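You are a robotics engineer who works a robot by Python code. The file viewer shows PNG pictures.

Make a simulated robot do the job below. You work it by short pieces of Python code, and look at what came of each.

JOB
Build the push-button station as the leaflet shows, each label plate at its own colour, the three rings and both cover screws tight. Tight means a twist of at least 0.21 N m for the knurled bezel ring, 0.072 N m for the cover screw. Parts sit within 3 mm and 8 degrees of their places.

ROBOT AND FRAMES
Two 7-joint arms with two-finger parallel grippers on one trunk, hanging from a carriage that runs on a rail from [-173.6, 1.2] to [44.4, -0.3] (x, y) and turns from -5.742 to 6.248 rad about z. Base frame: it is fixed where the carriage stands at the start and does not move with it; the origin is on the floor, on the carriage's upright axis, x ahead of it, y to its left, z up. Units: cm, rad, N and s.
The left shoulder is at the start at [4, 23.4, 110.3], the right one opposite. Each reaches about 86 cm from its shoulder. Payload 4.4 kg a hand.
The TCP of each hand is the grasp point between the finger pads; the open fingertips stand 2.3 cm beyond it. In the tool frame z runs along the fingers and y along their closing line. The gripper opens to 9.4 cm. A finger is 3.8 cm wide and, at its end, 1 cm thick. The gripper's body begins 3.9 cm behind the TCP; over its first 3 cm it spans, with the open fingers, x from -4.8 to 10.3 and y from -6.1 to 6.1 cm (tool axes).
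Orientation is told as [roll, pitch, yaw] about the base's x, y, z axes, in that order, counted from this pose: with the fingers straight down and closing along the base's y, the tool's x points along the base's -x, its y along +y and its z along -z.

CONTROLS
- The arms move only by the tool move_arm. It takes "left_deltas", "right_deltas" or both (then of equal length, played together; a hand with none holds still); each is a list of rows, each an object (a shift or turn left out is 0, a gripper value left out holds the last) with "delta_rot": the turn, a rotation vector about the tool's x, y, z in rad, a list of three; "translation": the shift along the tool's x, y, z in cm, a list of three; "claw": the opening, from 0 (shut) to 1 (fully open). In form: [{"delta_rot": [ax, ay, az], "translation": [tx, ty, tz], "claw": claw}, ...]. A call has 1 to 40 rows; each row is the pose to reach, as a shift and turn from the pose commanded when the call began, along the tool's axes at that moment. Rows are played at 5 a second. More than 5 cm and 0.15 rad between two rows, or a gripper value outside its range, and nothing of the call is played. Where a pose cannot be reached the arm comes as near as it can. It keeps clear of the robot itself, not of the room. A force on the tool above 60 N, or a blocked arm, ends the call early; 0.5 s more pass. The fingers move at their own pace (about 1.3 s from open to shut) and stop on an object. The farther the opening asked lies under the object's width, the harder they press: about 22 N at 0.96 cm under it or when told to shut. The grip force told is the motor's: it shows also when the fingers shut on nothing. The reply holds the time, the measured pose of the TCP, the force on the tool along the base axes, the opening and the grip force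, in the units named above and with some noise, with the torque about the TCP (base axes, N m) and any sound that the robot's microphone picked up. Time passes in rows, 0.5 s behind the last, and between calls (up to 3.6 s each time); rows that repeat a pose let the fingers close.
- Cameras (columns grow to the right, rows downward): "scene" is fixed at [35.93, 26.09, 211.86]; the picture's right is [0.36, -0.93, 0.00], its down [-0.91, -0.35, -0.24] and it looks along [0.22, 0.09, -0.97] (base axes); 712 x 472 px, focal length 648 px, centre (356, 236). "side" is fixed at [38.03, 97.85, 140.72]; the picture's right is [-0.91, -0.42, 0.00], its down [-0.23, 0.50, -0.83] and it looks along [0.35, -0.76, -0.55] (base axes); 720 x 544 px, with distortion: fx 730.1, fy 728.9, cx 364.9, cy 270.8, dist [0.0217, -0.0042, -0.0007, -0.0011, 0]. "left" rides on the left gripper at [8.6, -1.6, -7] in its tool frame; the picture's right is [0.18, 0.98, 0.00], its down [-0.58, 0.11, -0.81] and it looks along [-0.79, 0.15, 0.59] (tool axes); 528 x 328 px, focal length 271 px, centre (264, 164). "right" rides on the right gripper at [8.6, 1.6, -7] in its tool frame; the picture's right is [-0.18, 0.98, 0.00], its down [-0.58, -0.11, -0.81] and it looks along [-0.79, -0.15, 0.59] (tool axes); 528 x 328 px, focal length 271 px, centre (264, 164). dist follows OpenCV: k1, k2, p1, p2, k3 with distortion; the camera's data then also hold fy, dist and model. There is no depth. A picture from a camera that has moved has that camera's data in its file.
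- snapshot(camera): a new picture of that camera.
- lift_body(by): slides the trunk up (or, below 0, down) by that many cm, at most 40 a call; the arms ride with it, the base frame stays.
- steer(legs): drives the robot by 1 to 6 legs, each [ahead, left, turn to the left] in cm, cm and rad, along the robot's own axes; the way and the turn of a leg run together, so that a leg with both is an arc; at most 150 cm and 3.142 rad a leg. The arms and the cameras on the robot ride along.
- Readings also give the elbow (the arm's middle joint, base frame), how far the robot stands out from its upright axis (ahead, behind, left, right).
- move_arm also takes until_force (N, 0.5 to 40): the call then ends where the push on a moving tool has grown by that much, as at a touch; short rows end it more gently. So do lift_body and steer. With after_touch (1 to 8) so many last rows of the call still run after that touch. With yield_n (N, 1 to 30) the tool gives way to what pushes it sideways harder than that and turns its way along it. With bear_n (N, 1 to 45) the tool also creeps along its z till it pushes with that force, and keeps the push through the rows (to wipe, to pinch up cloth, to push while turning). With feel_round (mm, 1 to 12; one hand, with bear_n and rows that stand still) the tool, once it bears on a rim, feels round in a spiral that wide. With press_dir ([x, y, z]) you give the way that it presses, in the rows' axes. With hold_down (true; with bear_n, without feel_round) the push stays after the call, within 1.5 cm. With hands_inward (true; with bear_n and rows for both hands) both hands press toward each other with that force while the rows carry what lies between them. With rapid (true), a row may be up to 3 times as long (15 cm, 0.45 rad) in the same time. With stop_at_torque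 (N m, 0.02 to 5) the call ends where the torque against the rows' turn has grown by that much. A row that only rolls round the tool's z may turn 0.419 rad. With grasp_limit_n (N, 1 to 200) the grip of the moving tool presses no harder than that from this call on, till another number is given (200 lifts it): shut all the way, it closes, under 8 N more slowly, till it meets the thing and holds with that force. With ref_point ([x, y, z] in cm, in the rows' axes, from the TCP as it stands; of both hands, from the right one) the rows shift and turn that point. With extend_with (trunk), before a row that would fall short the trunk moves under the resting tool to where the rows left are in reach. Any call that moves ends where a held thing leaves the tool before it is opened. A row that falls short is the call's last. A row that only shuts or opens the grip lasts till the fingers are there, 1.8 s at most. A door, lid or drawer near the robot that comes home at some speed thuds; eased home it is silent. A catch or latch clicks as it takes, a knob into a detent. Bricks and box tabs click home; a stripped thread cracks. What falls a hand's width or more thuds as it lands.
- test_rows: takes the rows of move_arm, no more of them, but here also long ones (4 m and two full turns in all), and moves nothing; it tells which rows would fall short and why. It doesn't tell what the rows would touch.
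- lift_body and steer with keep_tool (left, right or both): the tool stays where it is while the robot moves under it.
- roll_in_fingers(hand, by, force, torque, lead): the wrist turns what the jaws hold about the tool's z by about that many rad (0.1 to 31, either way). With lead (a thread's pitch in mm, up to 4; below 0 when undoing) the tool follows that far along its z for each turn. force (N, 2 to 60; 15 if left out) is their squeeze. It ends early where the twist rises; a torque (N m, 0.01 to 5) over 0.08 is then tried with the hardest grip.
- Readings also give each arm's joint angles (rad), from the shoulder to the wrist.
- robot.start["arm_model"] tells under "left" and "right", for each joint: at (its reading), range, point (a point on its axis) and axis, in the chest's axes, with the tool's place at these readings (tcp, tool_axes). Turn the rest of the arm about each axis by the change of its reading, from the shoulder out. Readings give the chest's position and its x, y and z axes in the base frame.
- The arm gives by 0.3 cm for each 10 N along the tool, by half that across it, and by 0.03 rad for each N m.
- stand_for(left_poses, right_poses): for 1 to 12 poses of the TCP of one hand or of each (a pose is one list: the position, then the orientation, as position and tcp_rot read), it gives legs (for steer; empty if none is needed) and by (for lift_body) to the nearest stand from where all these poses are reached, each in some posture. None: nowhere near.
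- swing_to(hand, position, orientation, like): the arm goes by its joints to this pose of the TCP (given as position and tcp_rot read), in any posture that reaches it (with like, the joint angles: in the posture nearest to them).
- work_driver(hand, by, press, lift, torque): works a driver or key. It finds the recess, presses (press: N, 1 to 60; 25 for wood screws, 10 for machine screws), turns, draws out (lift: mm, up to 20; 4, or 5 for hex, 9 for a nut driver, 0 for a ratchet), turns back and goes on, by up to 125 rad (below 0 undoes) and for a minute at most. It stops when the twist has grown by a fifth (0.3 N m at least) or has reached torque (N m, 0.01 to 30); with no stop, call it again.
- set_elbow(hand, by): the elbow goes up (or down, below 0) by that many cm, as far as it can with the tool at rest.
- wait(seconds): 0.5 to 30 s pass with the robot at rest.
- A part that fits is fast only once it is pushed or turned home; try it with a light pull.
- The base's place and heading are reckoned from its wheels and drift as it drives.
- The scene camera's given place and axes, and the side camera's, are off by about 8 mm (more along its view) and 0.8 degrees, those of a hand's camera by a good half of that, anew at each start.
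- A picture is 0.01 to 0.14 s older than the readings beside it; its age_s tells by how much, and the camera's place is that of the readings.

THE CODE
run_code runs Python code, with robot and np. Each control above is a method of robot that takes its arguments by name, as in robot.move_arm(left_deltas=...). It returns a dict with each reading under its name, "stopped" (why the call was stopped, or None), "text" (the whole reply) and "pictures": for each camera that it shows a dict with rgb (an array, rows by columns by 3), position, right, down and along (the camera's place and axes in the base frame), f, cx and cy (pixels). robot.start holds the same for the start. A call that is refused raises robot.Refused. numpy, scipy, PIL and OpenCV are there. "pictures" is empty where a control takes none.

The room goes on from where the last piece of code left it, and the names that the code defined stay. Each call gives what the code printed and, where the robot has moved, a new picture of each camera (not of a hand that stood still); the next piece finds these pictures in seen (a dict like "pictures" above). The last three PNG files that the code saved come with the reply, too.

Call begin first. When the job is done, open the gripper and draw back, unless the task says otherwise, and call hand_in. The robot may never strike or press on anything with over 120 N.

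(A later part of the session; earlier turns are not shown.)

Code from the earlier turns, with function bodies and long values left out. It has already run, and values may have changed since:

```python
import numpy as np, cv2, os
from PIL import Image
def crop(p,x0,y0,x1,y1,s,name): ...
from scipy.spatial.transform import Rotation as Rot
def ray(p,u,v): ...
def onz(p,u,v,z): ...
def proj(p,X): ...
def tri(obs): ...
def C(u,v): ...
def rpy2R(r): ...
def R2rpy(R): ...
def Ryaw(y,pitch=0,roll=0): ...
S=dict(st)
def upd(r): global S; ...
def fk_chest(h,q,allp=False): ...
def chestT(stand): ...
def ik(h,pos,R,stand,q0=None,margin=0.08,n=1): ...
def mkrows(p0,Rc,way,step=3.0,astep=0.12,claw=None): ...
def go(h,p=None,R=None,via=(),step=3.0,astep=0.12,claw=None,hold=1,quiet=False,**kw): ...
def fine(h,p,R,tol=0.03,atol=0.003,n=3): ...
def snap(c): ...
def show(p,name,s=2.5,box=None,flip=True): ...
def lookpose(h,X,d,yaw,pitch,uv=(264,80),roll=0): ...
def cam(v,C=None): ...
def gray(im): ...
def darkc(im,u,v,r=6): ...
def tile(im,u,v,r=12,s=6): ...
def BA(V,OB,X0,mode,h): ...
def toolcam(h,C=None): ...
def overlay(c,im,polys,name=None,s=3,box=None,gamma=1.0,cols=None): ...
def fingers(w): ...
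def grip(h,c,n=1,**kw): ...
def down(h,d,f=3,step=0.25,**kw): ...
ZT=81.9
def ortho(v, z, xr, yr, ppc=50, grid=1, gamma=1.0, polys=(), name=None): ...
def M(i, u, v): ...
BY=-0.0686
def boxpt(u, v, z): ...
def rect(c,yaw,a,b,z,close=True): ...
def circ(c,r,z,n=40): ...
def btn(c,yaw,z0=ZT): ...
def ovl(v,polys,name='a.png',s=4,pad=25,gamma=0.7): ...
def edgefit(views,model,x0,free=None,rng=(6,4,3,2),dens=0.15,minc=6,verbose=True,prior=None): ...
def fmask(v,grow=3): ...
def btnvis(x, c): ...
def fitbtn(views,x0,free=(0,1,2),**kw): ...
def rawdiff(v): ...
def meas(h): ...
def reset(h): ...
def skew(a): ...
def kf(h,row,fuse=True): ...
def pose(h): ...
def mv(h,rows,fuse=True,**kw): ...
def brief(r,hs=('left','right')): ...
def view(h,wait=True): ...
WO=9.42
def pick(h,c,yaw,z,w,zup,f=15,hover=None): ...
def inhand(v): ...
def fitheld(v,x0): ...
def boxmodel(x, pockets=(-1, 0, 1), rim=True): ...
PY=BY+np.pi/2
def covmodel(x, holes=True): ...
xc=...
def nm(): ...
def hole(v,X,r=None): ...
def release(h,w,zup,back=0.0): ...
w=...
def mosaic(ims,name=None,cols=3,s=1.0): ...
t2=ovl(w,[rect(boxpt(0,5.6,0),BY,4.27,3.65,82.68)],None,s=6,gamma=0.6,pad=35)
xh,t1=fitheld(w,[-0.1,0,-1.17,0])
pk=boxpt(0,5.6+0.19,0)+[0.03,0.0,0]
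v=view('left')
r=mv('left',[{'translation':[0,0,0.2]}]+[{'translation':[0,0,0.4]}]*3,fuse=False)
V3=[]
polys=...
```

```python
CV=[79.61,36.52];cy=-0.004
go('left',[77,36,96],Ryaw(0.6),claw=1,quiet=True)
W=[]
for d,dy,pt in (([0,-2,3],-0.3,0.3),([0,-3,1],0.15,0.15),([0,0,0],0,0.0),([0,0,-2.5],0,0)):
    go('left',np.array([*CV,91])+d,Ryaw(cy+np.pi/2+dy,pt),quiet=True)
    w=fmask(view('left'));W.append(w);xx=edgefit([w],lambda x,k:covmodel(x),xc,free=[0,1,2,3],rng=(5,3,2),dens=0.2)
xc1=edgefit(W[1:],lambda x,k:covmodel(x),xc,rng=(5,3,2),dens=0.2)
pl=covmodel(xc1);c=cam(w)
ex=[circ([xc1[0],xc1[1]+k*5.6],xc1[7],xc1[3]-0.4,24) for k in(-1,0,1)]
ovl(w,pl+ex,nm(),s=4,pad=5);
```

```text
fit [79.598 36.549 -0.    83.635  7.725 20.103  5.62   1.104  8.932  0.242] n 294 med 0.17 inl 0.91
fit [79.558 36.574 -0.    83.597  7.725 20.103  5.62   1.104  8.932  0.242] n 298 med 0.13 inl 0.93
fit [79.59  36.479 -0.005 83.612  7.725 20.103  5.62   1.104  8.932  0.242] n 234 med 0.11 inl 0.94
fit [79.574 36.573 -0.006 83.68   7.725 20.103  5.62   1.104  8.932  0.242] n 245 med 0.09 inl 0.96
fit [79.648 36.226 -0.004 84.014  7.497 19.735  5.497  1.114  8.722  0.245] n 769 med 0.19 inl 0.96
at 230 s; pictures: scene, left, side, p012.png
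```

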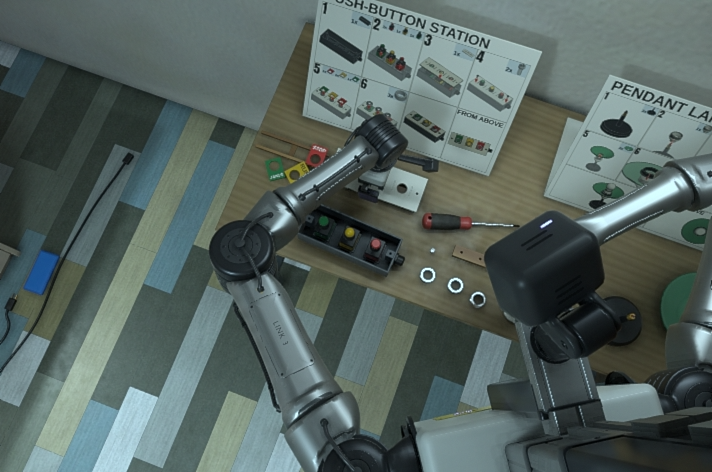

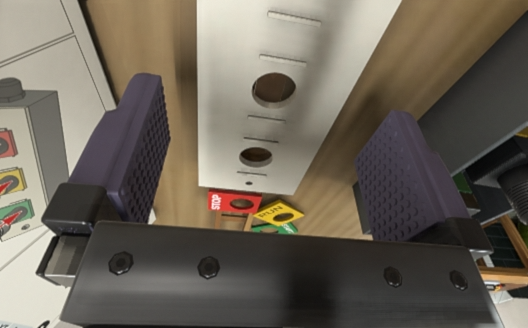

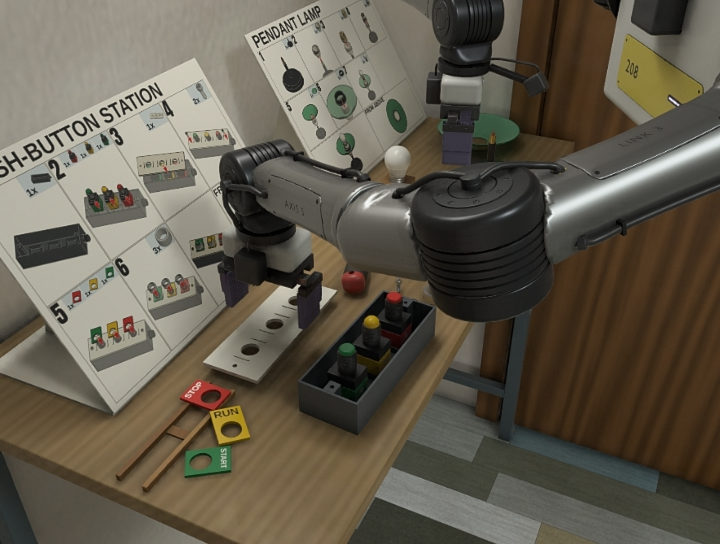

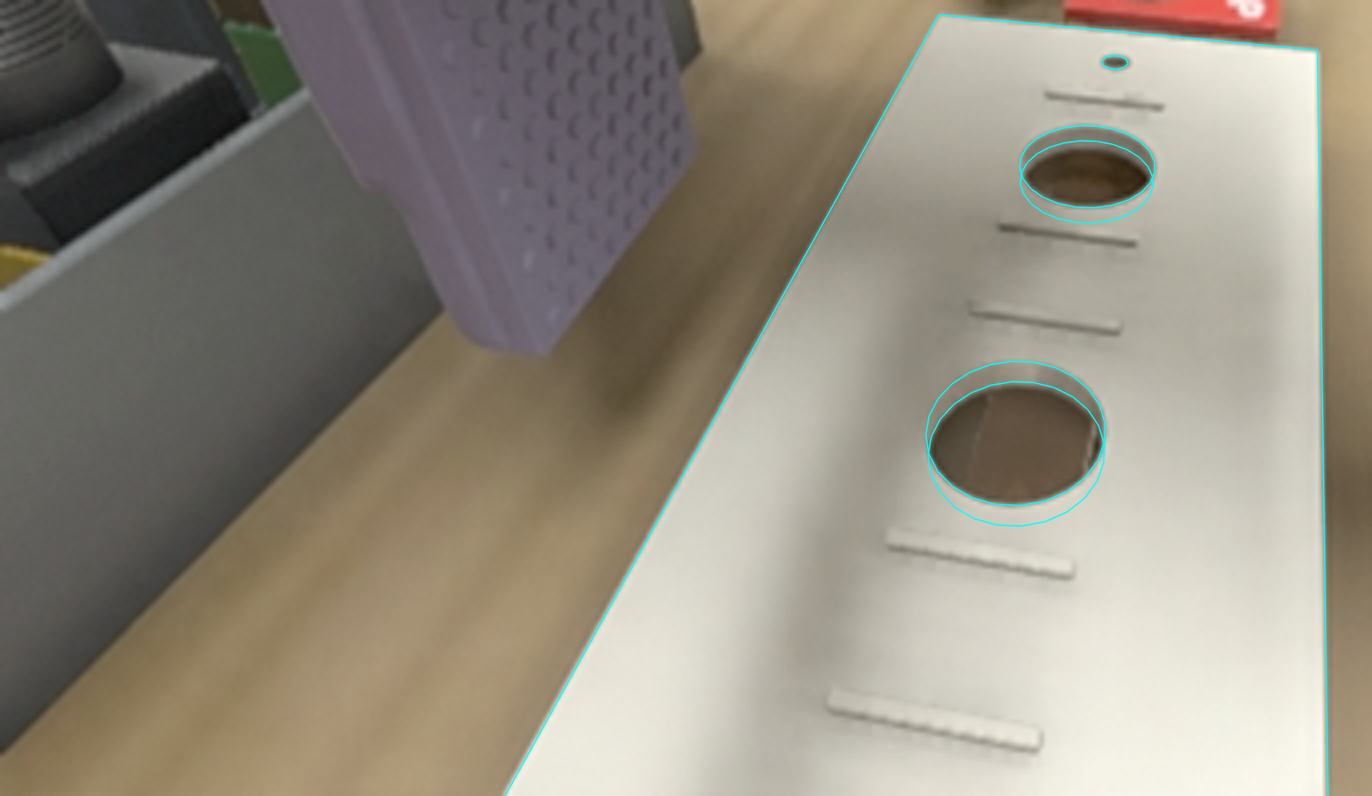

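```python
ok=pick('left',[79.58,36.54],-0.003+np.pi/2,85.33,9.0,None,f=20)
v=view('left');show(v,nm(),s=2.5)
p,R=pose('left');go('left',p+[0,0,3],R,step=0.6)
vh=fmask(inhand(view('left')))
xch=edgefit([vh],lambda x,k:covmodel(x),[0,0,np.pi/2,-1.7,*xc[4:]],free=[0,1,2,3],rng=(5,3,2),dens=0.2)
ovl(vh,covmodel(xch),nm(),s=3,pad=5);
```

```text
t=232.0 stopped=no
 left: p=[79.5, 36.56, 85.23] est=[79.56 36.54 85.31] rot=[-0.001, -0.004, 1.569] F=[0.2, 1.1, 0.1] mean=None T=[-0.02, 0.05, -0.02] w=9.0 g=0.1
t=233.2 stopped=no
 left: p=[79.5, 36.58, 85.23] est=[79.56 36.54 85.31] rot=[-0.001, -0.004, 1.569] F=[-1.0, -0.2, 0.2] mean=[-0.05, 0.17, 0.12] T=[-0.03, -0.03, -0.03] w=7.51 g=22.2
t=235.0 stopped=no
 left: p=[79.63, 36.45, 88.29] est=[79.58 36.53 88.31] rot=[-0.001, -0.006, 1.569] F=[0.4, 0.3, -1.0] mean=None T=[0.0, 0.01, -0.02] w=7.51 g=21.7
fit [-0.039  0.009  1.57  -1.6    7.725 20.103  5.62   1.104  8.932  0.242] n 153 med 0.2 inl 0.82
at 236 s; pictures: scene, left, side, p013.png, p014.png
```

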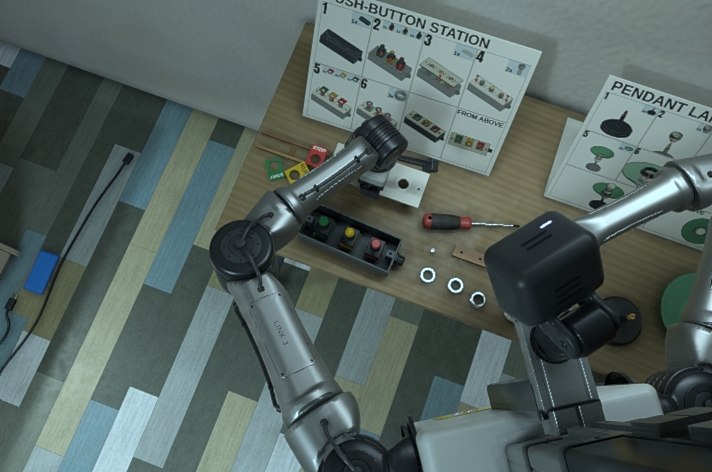

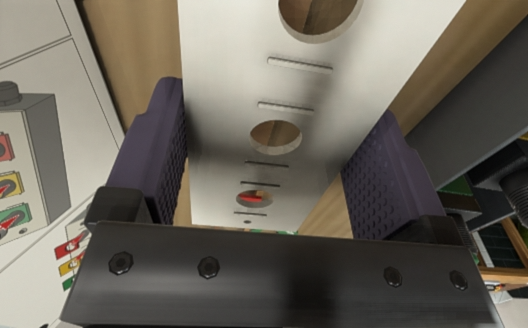

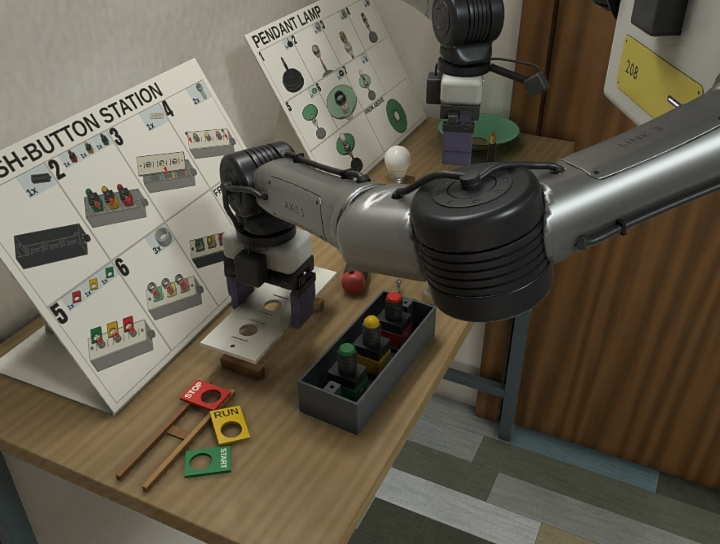

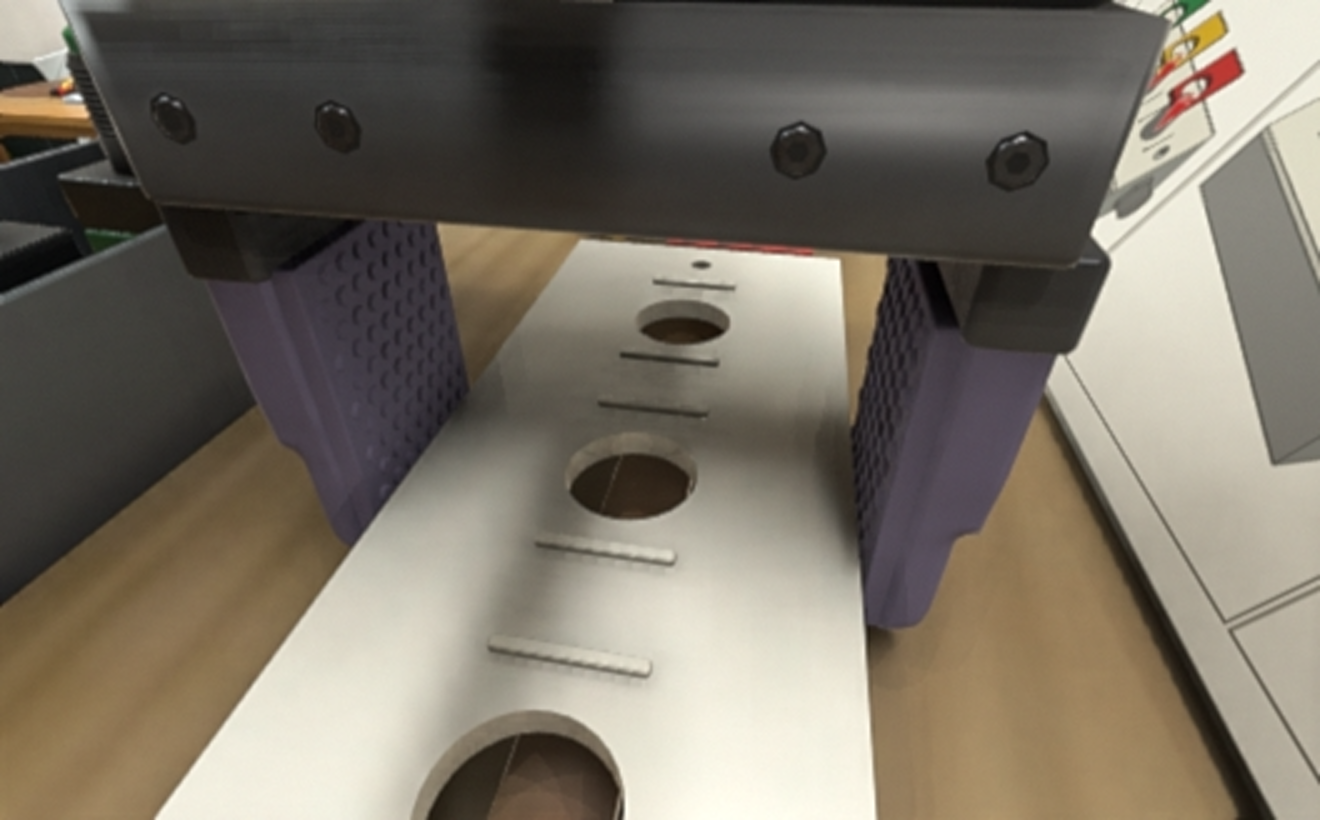

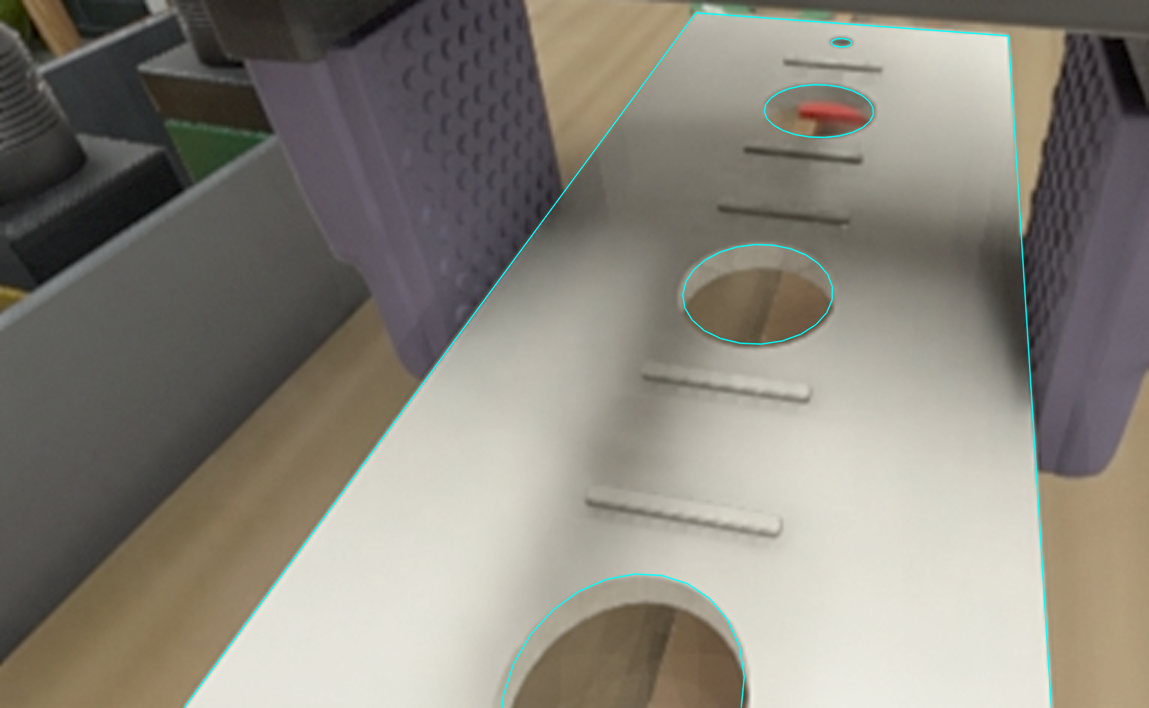

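```python
pk=boxpt(0,0,0)+[0.05,0.04,0]
p,R=pose('left')
go('left',[pk[0],pk[1],94],Ryaw(PY),via=[([p[0],p[1],94],R)],step=2,quiet=True)
go('left',[pk[0],pk[1],92.2],Ryaw(PY),step=0.6,until_force=3)
r=down('left',1.2,f=3,step=0.1)
v=view('left');show(v,nm(),s=3,box=(100,0,460,240))
```

```text
t=239.4 stopped=no
 left: p=[65.51, 37.28, 92.21] est=[65.56 37.36 92.2 ] rot=[0.0, -0.003, 1.499] F=[0.1, 0.4, -0.4] mean=None T=[0.02, 0.0, -0.01] w=7.51 g=21.5
t=242.1 stopped=no
 left: p=[65.58, 37.44, 90.97] est=[65.57 37.37 91.  ] rot=[-0.001, -0.005, 1.499] F=[0.2, 0.9, -0.6] mean=None T=[-0.01, -0.05, -0.03] w=7.51 g=22.4
at 243 s; pictures: scene, left, side, p015.png
```

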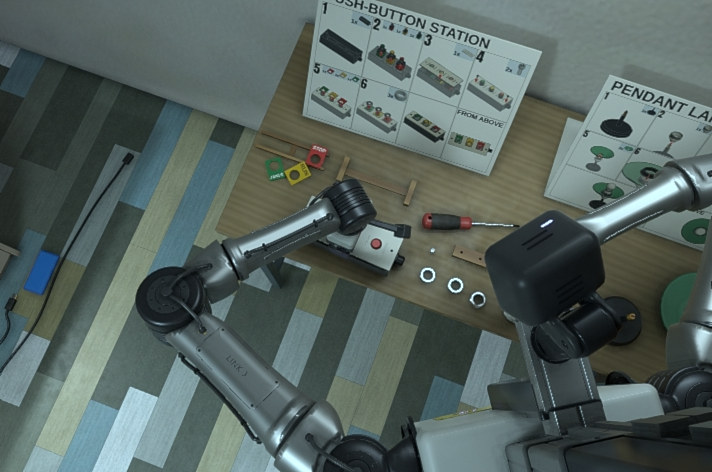

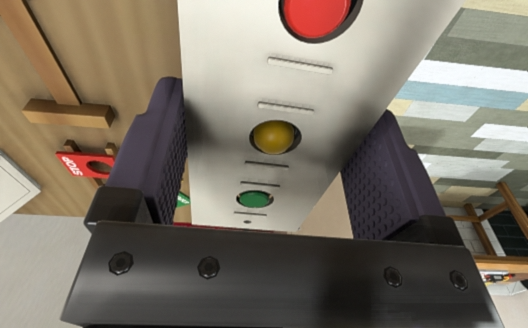

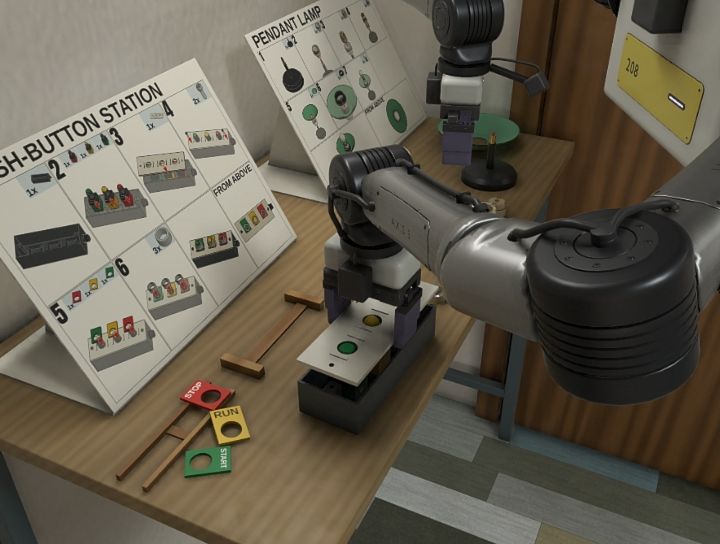

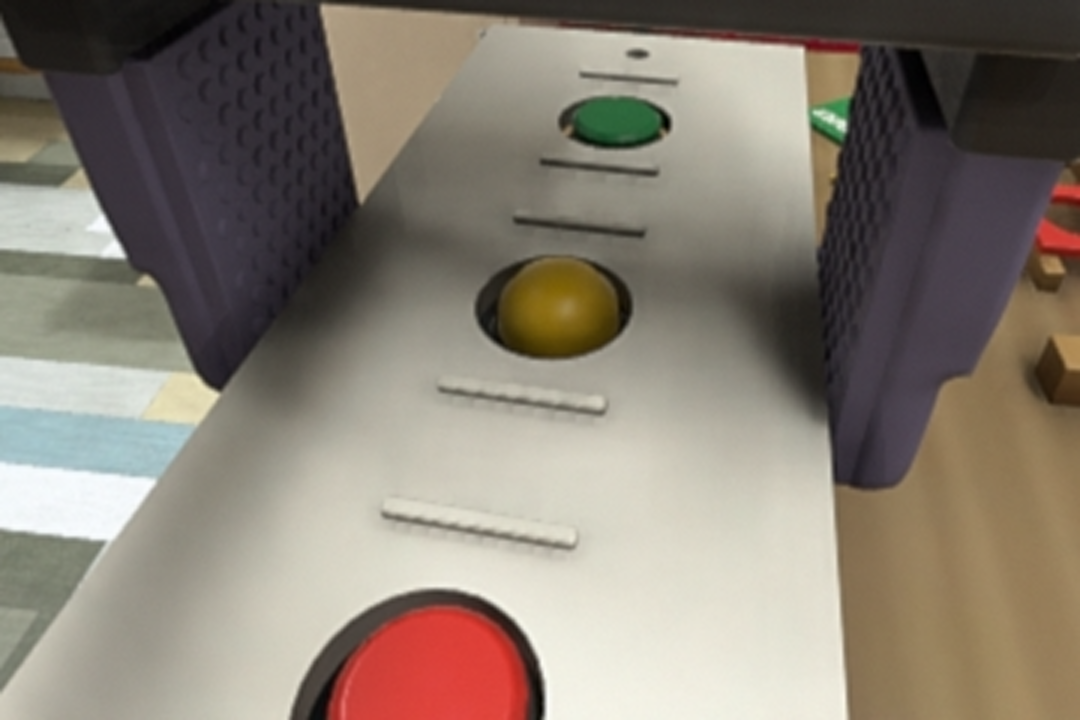

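```python
p,R=pose('left');go('left',p+[0.06,0,-0.1],R,quiet=True)
r=down('left',3.0,f=4,step=0.1)
v=view('left');show(v,nm(),s=3,box=(100,0,460,240))
```

```text
t=248.2 stopped=stopped in row 23 (left hand): the force on the tool changed by as muc
 left: p=[65.64, 37.34, 88.9] est=[65.63 37.37 88.9 ] rot=[0.0, -0.003, 1.499] F=[-1.0, 0.4, 0.9] mean=None T=[-0.05, 0.07, 0.0] w=7.51 g=22.2
  * stopped in row 23 (left hand): the force on the tool changed by as much as was asked; the commanded pose now lies on the row's line, as far along as the tool got
at 249 s; pictures: scene, left, side, p016.png
```

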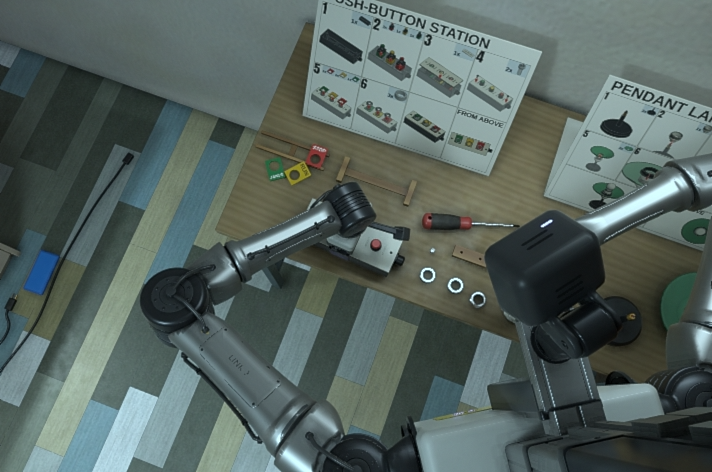

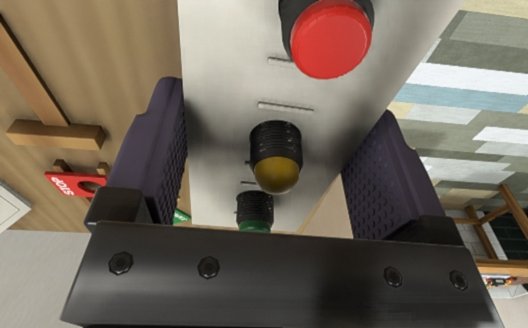

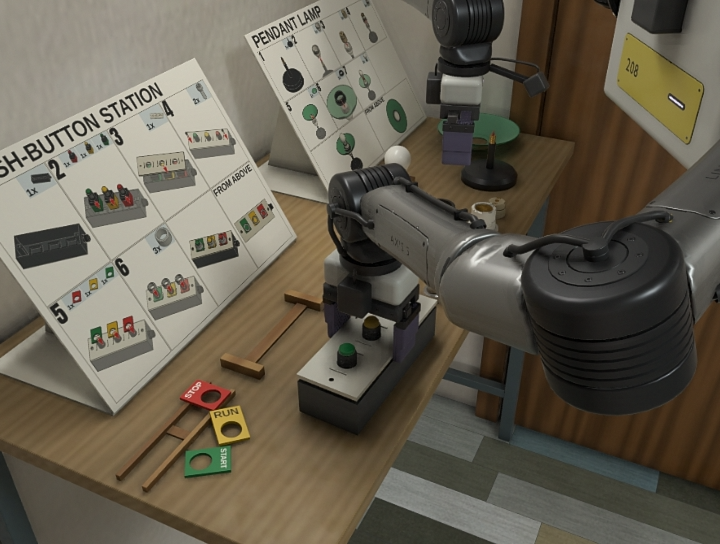

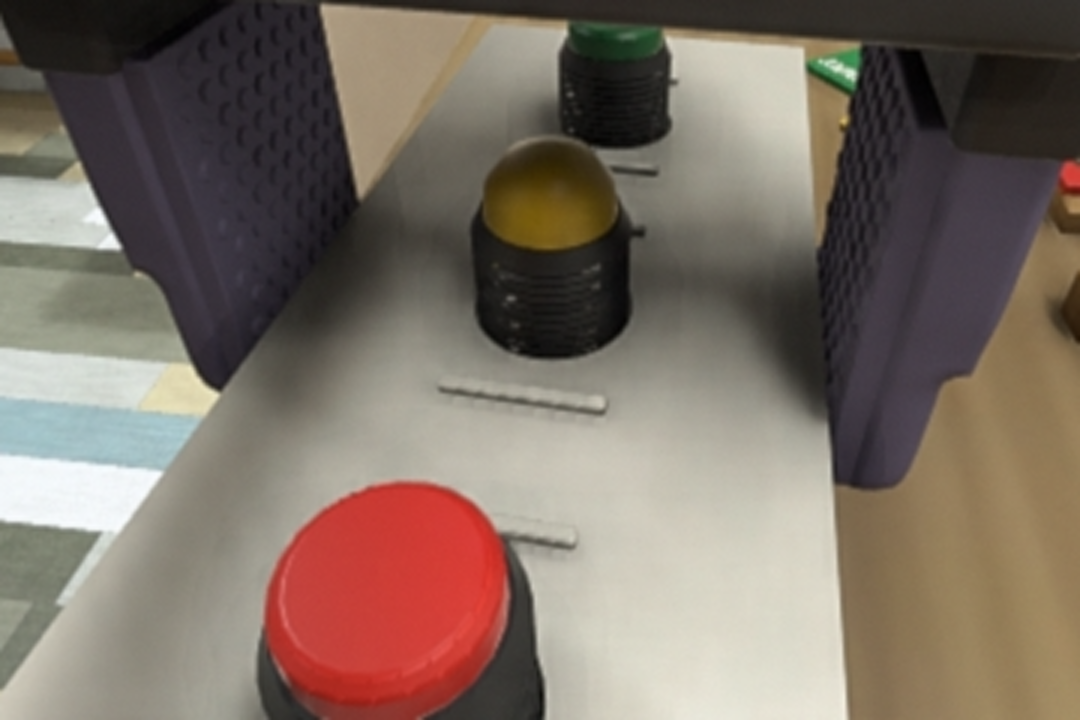

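```python
def ft(h,s=1.5):
    r=upd(robot.wait(seconds=s));return np.array(r[h+'_mean force']),np.array(r[h+'_ft_torque'])
def ftavg(h,n=6):
    F=[];T=[]
    for i in range(n):
        f,t=ft(h,0.5);F.append(f);T.append(t)
    return np.mean(F,0),np.mean(T,0)
print(ftavg('left'))
r=mv('left',[{'translation':[0,0,0.15]}]*3,fuse=False);brief(r,('left',));print(ftavg('left'))
s=snap('side');show(s,nm(),s=6,box=(280,270,460,440),flip=False)
```

```text
(array([0.382, 0.008, 0.66 ]), array([-0.03 ,  0.06 ,  0.012]))
t=252.5 stopped=no
 left: p=[65.65, 37.34, 88.89] est=[65.63 37.37 88.75] rot=[0.006, -0.002, 1.497] F=[-0.2, 0.4, 2.8] mean=[-0.43, -0.04, 2.46] T=[-0.05, 0.19, 0.01] w=7.51 g=21.4
(array([-0.038, -0.172,  2.485]), array([-0.037,  0.12 , -0.013]))
at 256 s; pictures: scene, side, p017.png
```

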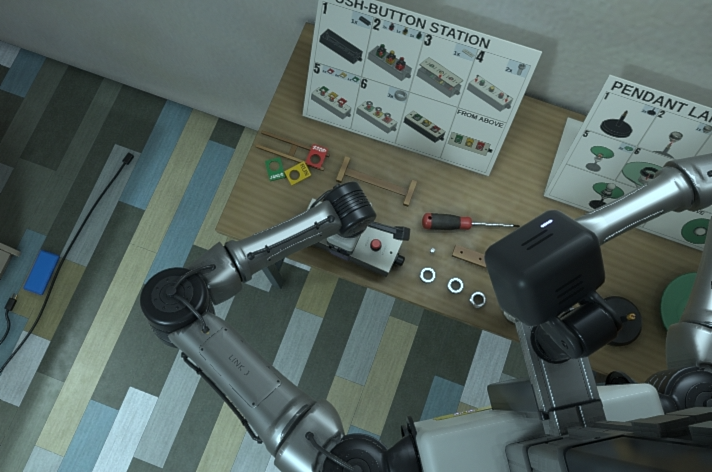

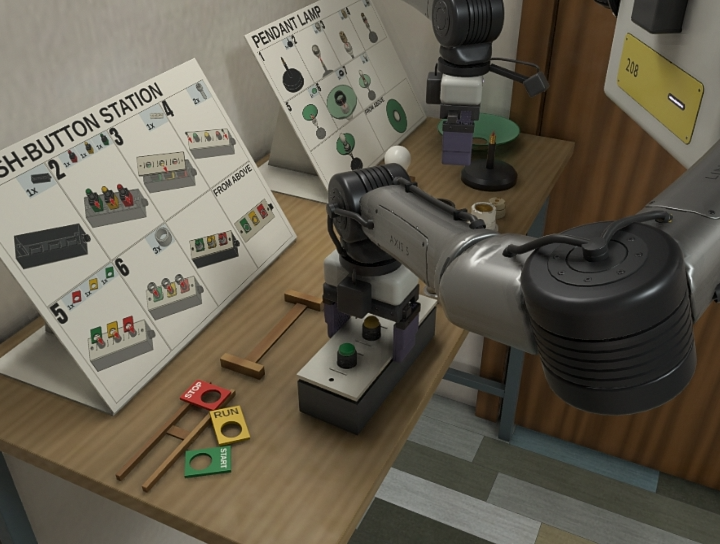

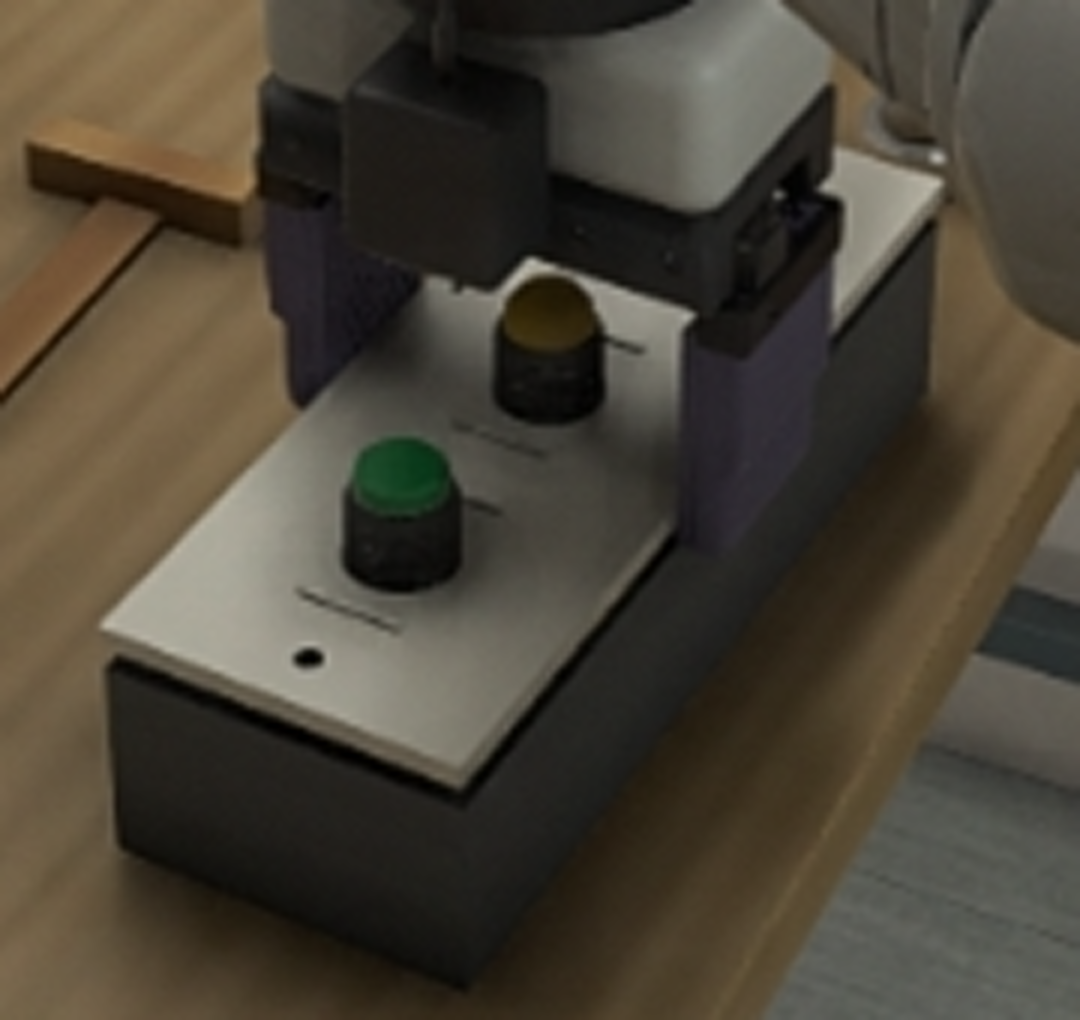

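```python
mv('left',[{'translation':[0,0,-0.17]}]*2,fuse=False)
r=mv('left',[{'claw':8.8/WO}]*2);brief(r,('left',))
p,R=pose('left');go('left',p+[0,0,6],R,step=1.5,claw=1,quiet=True)
s=snap('side');show(s,nm(),s=6,box=(280,270,460,440),flip=False)
V4=[]
for X,d,y,pt,uv in [([65.5,37.3,86],22,0.7,0.4,(264,90)),([65.5,37.3,86],22,0,-0.1,(264,100)),([65.5,37.3,86],21,0,0.6,(275,75)),([65.5,37.3,86],22,-0.7,0.3,(264,90))]:
    p,R=lookpose('left',X,d,y,pt,uv);go('left',p,R,quiet=True);V4.append(fmask(view('left')))
def covmodel2(x):
    ca,sa=np.cos(x[2]),np.sin(x[2]);out=[rect(x[:2],x[2],x[4],x[5],x[3])]
    for k in(-1,1): out.append(circ([x[0]-sa*k*x[8],x[1]+ca*k*x[8]],x[9],x[3],10))
    return out
xs=np.array([65.58,37.35,BY,86.85,*xc[4:]])
for w in V4: edgefit([w],lambda x,k:covmodel2(x),xs,free=[0,1,2,3],rng=(4,3,2),dens=0.2)
xs=edgefit(V4,lambda x,k:covmodel2(x),xs,free=[0,1,2,3],rng=(4,3,2),dens=0.2)
mosaic([ovl(w,covmodel2(xs),None,s=2.5,pad=15,gamma=0.8) for w in V4],cols=2)
```

```text
t=257.0 stopped=no
 left: p=[65.64, 37.34, 88.9] est=[65.63 37.37 88.92] rot=[0.001, -0.001, 1.499] F=[0.0, -0.6, 0.0] mean=[0.33, 0.1, -0.11] T=[0.0, -0.03, -0.02] w=8.71 g=0.1
fit [65.506 37.423 -0.067 86.722  7.725 20.103  5.62   1.104  8.932  0.242] n 219 med 0.04 inl 1.0
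fit [65.592 37.353 -0.063 86.947  7.725 20.103  5.62   1.104  8.932  0.242] n 212 med 0.07 inl 0.94
fit [65.471 37.326 -0.067 86.762  7.725 20.103  5.62   1.104  8.932  0.242] n 221 med 0.18 inl 0.88
fit [65.459 37.306 -0.067 86.992  7.725 20.103  5.62   1.104  8.932  0.242] n 214 med 0.07 inl 0.98
fit [65.494 37.33  -0.069 86.93   7.725 20.103  5.62   1.104  8.932  0.242] n 847 med 0.56 inl 0.66
at 268 s; pictures: scene, left, side, p018.png, p019.png
```

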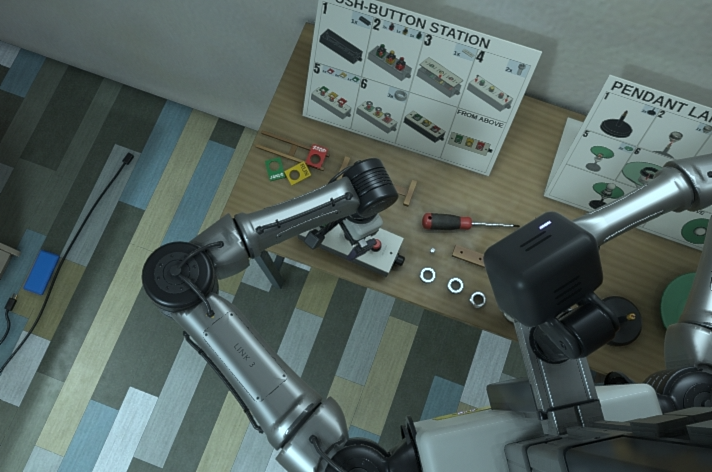

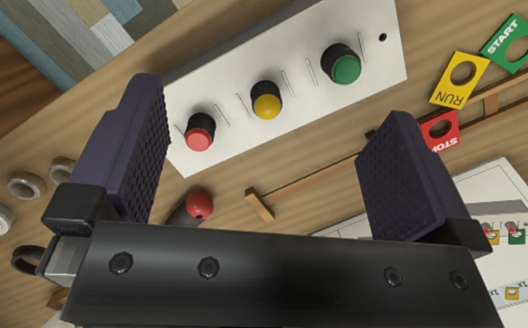

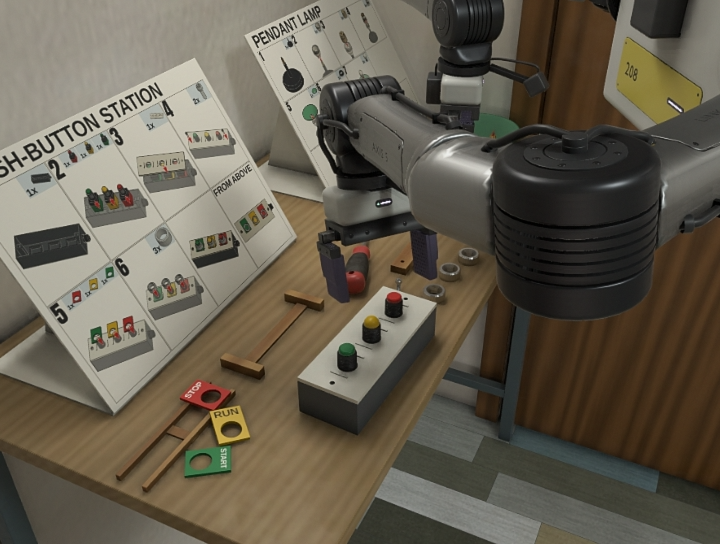

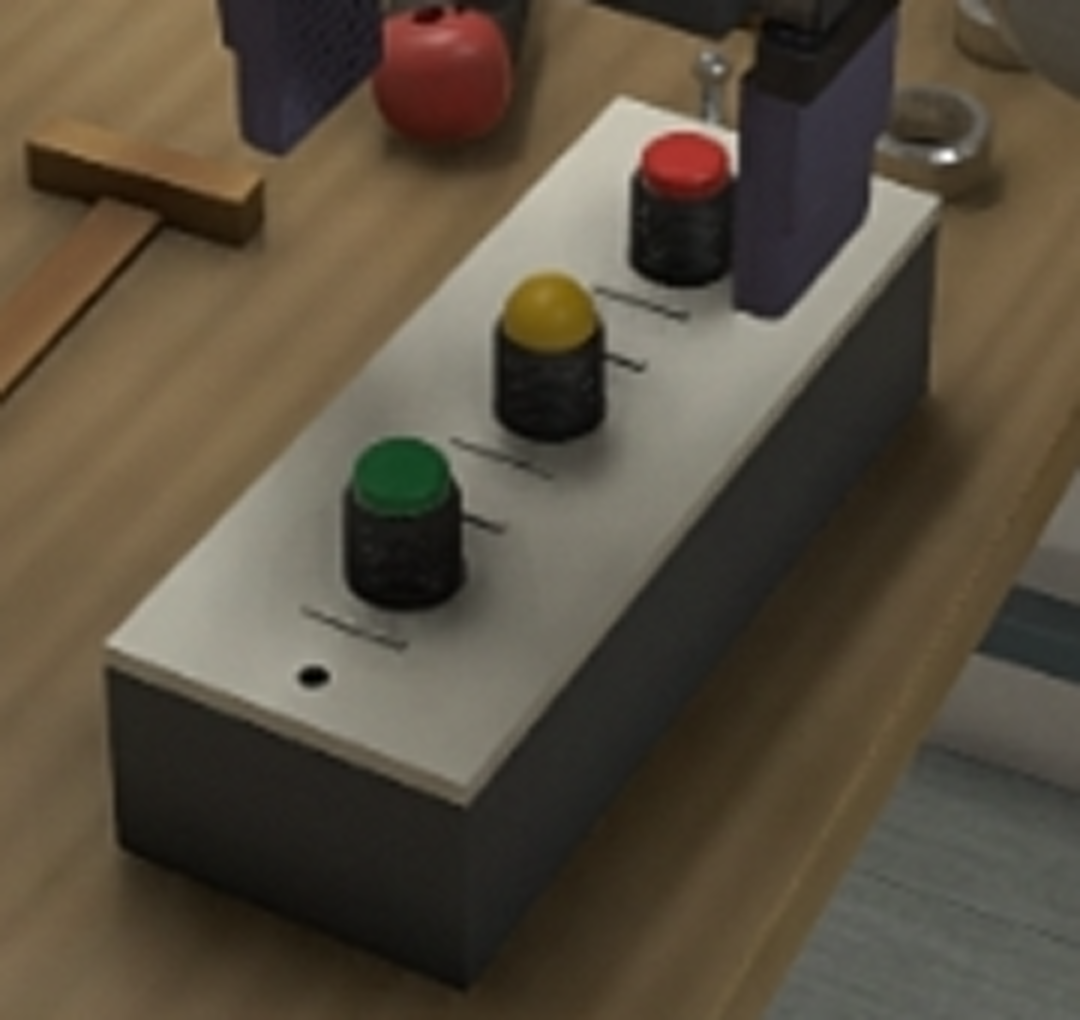

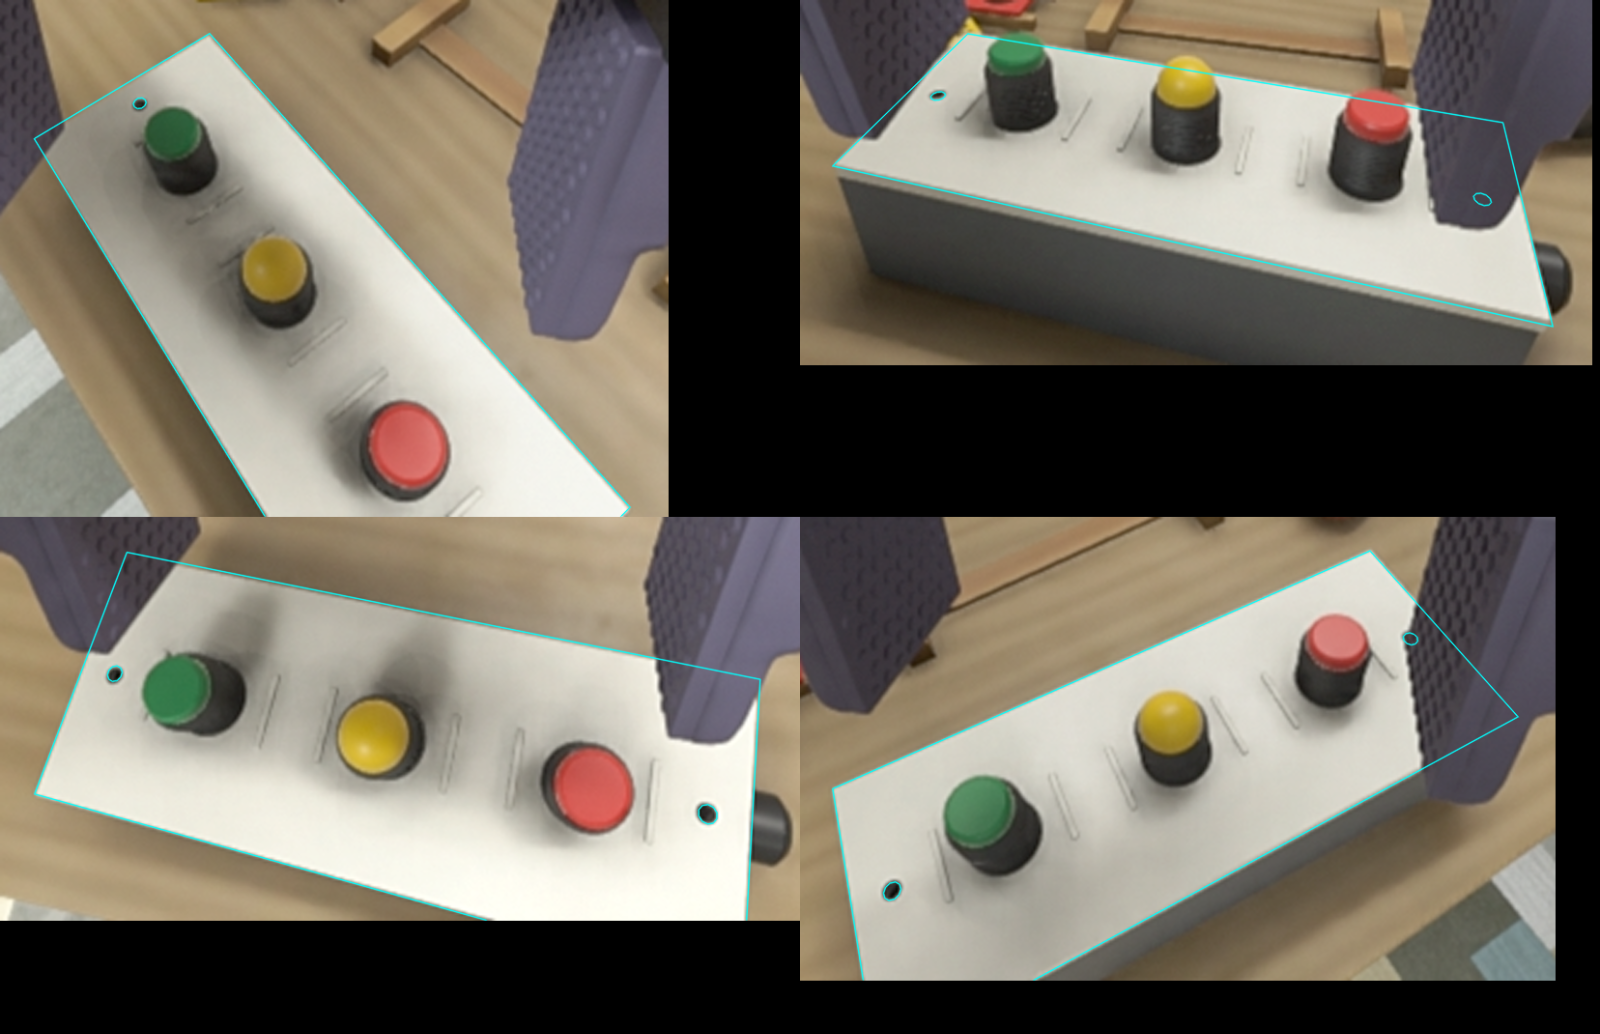

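```python
def curstand(): return (S['chest position'][0],S['chest position'][1],S['robot x, y, heading'][2],S['chest position'][2])
def runviews(h,plan,zmin=93.0):
    out=[]
    for X,d,y,pt,uv in plan:
        p,R=lookpose(h,X,d,y,pt,uv)
        if p[2]<zmin: print('too low',p);continue
        e,q=ik(h,p,R,curstand(),S[h+'_joint angles'])
        if e>0.05: print('skip',X,y,pt,e);continue
        go(h,p,R,quiet=True,astep=0.13)
        # two small steps give the filter more readings
        go(h,p+[0,0,0.6],R@Rot.from_rotvec([0,0,0.04]).as_matrix(),quiet=True);go(h,p,R,quiet=True)
        out.append(fmask(view(h)))
    return out
c0=[65.5,37.3,86.9];c1=list(boxpt(0,5,86.9));c2=list(boxpt(0,-5,86.9))
plan=[(c1,19,-0.9,0.0,(264,80)),(c2,19,-1.6,0.0,(264,110)),(c2,20,-1.6,0.45,(264,110)),(c0,22,-2.3,0.2,(264,90)),(c0,23,-3.0,0.0,(264,60)),(c0,23,-3.0,0.4,(264,60)),(c0,24,-1.5,0.3,(264,110)),(c0,24,0,0.0,(264,50)),(c1,19,0.1,0.3,(264,70)),(c2,19,0.6,0.0,(264,70)),(c1,19,1.5,0.0,(264,110)),(c1,20,1.5,0.45,(264,110)),(c0,23,2.2,0.2,(264,90))]
V5=runviews('left',plan)
mosaic([w['rgb'][:240] for w in V5],cols=3)
```

```text
at 312 s; pictures: scene, left, side, p020.png
```

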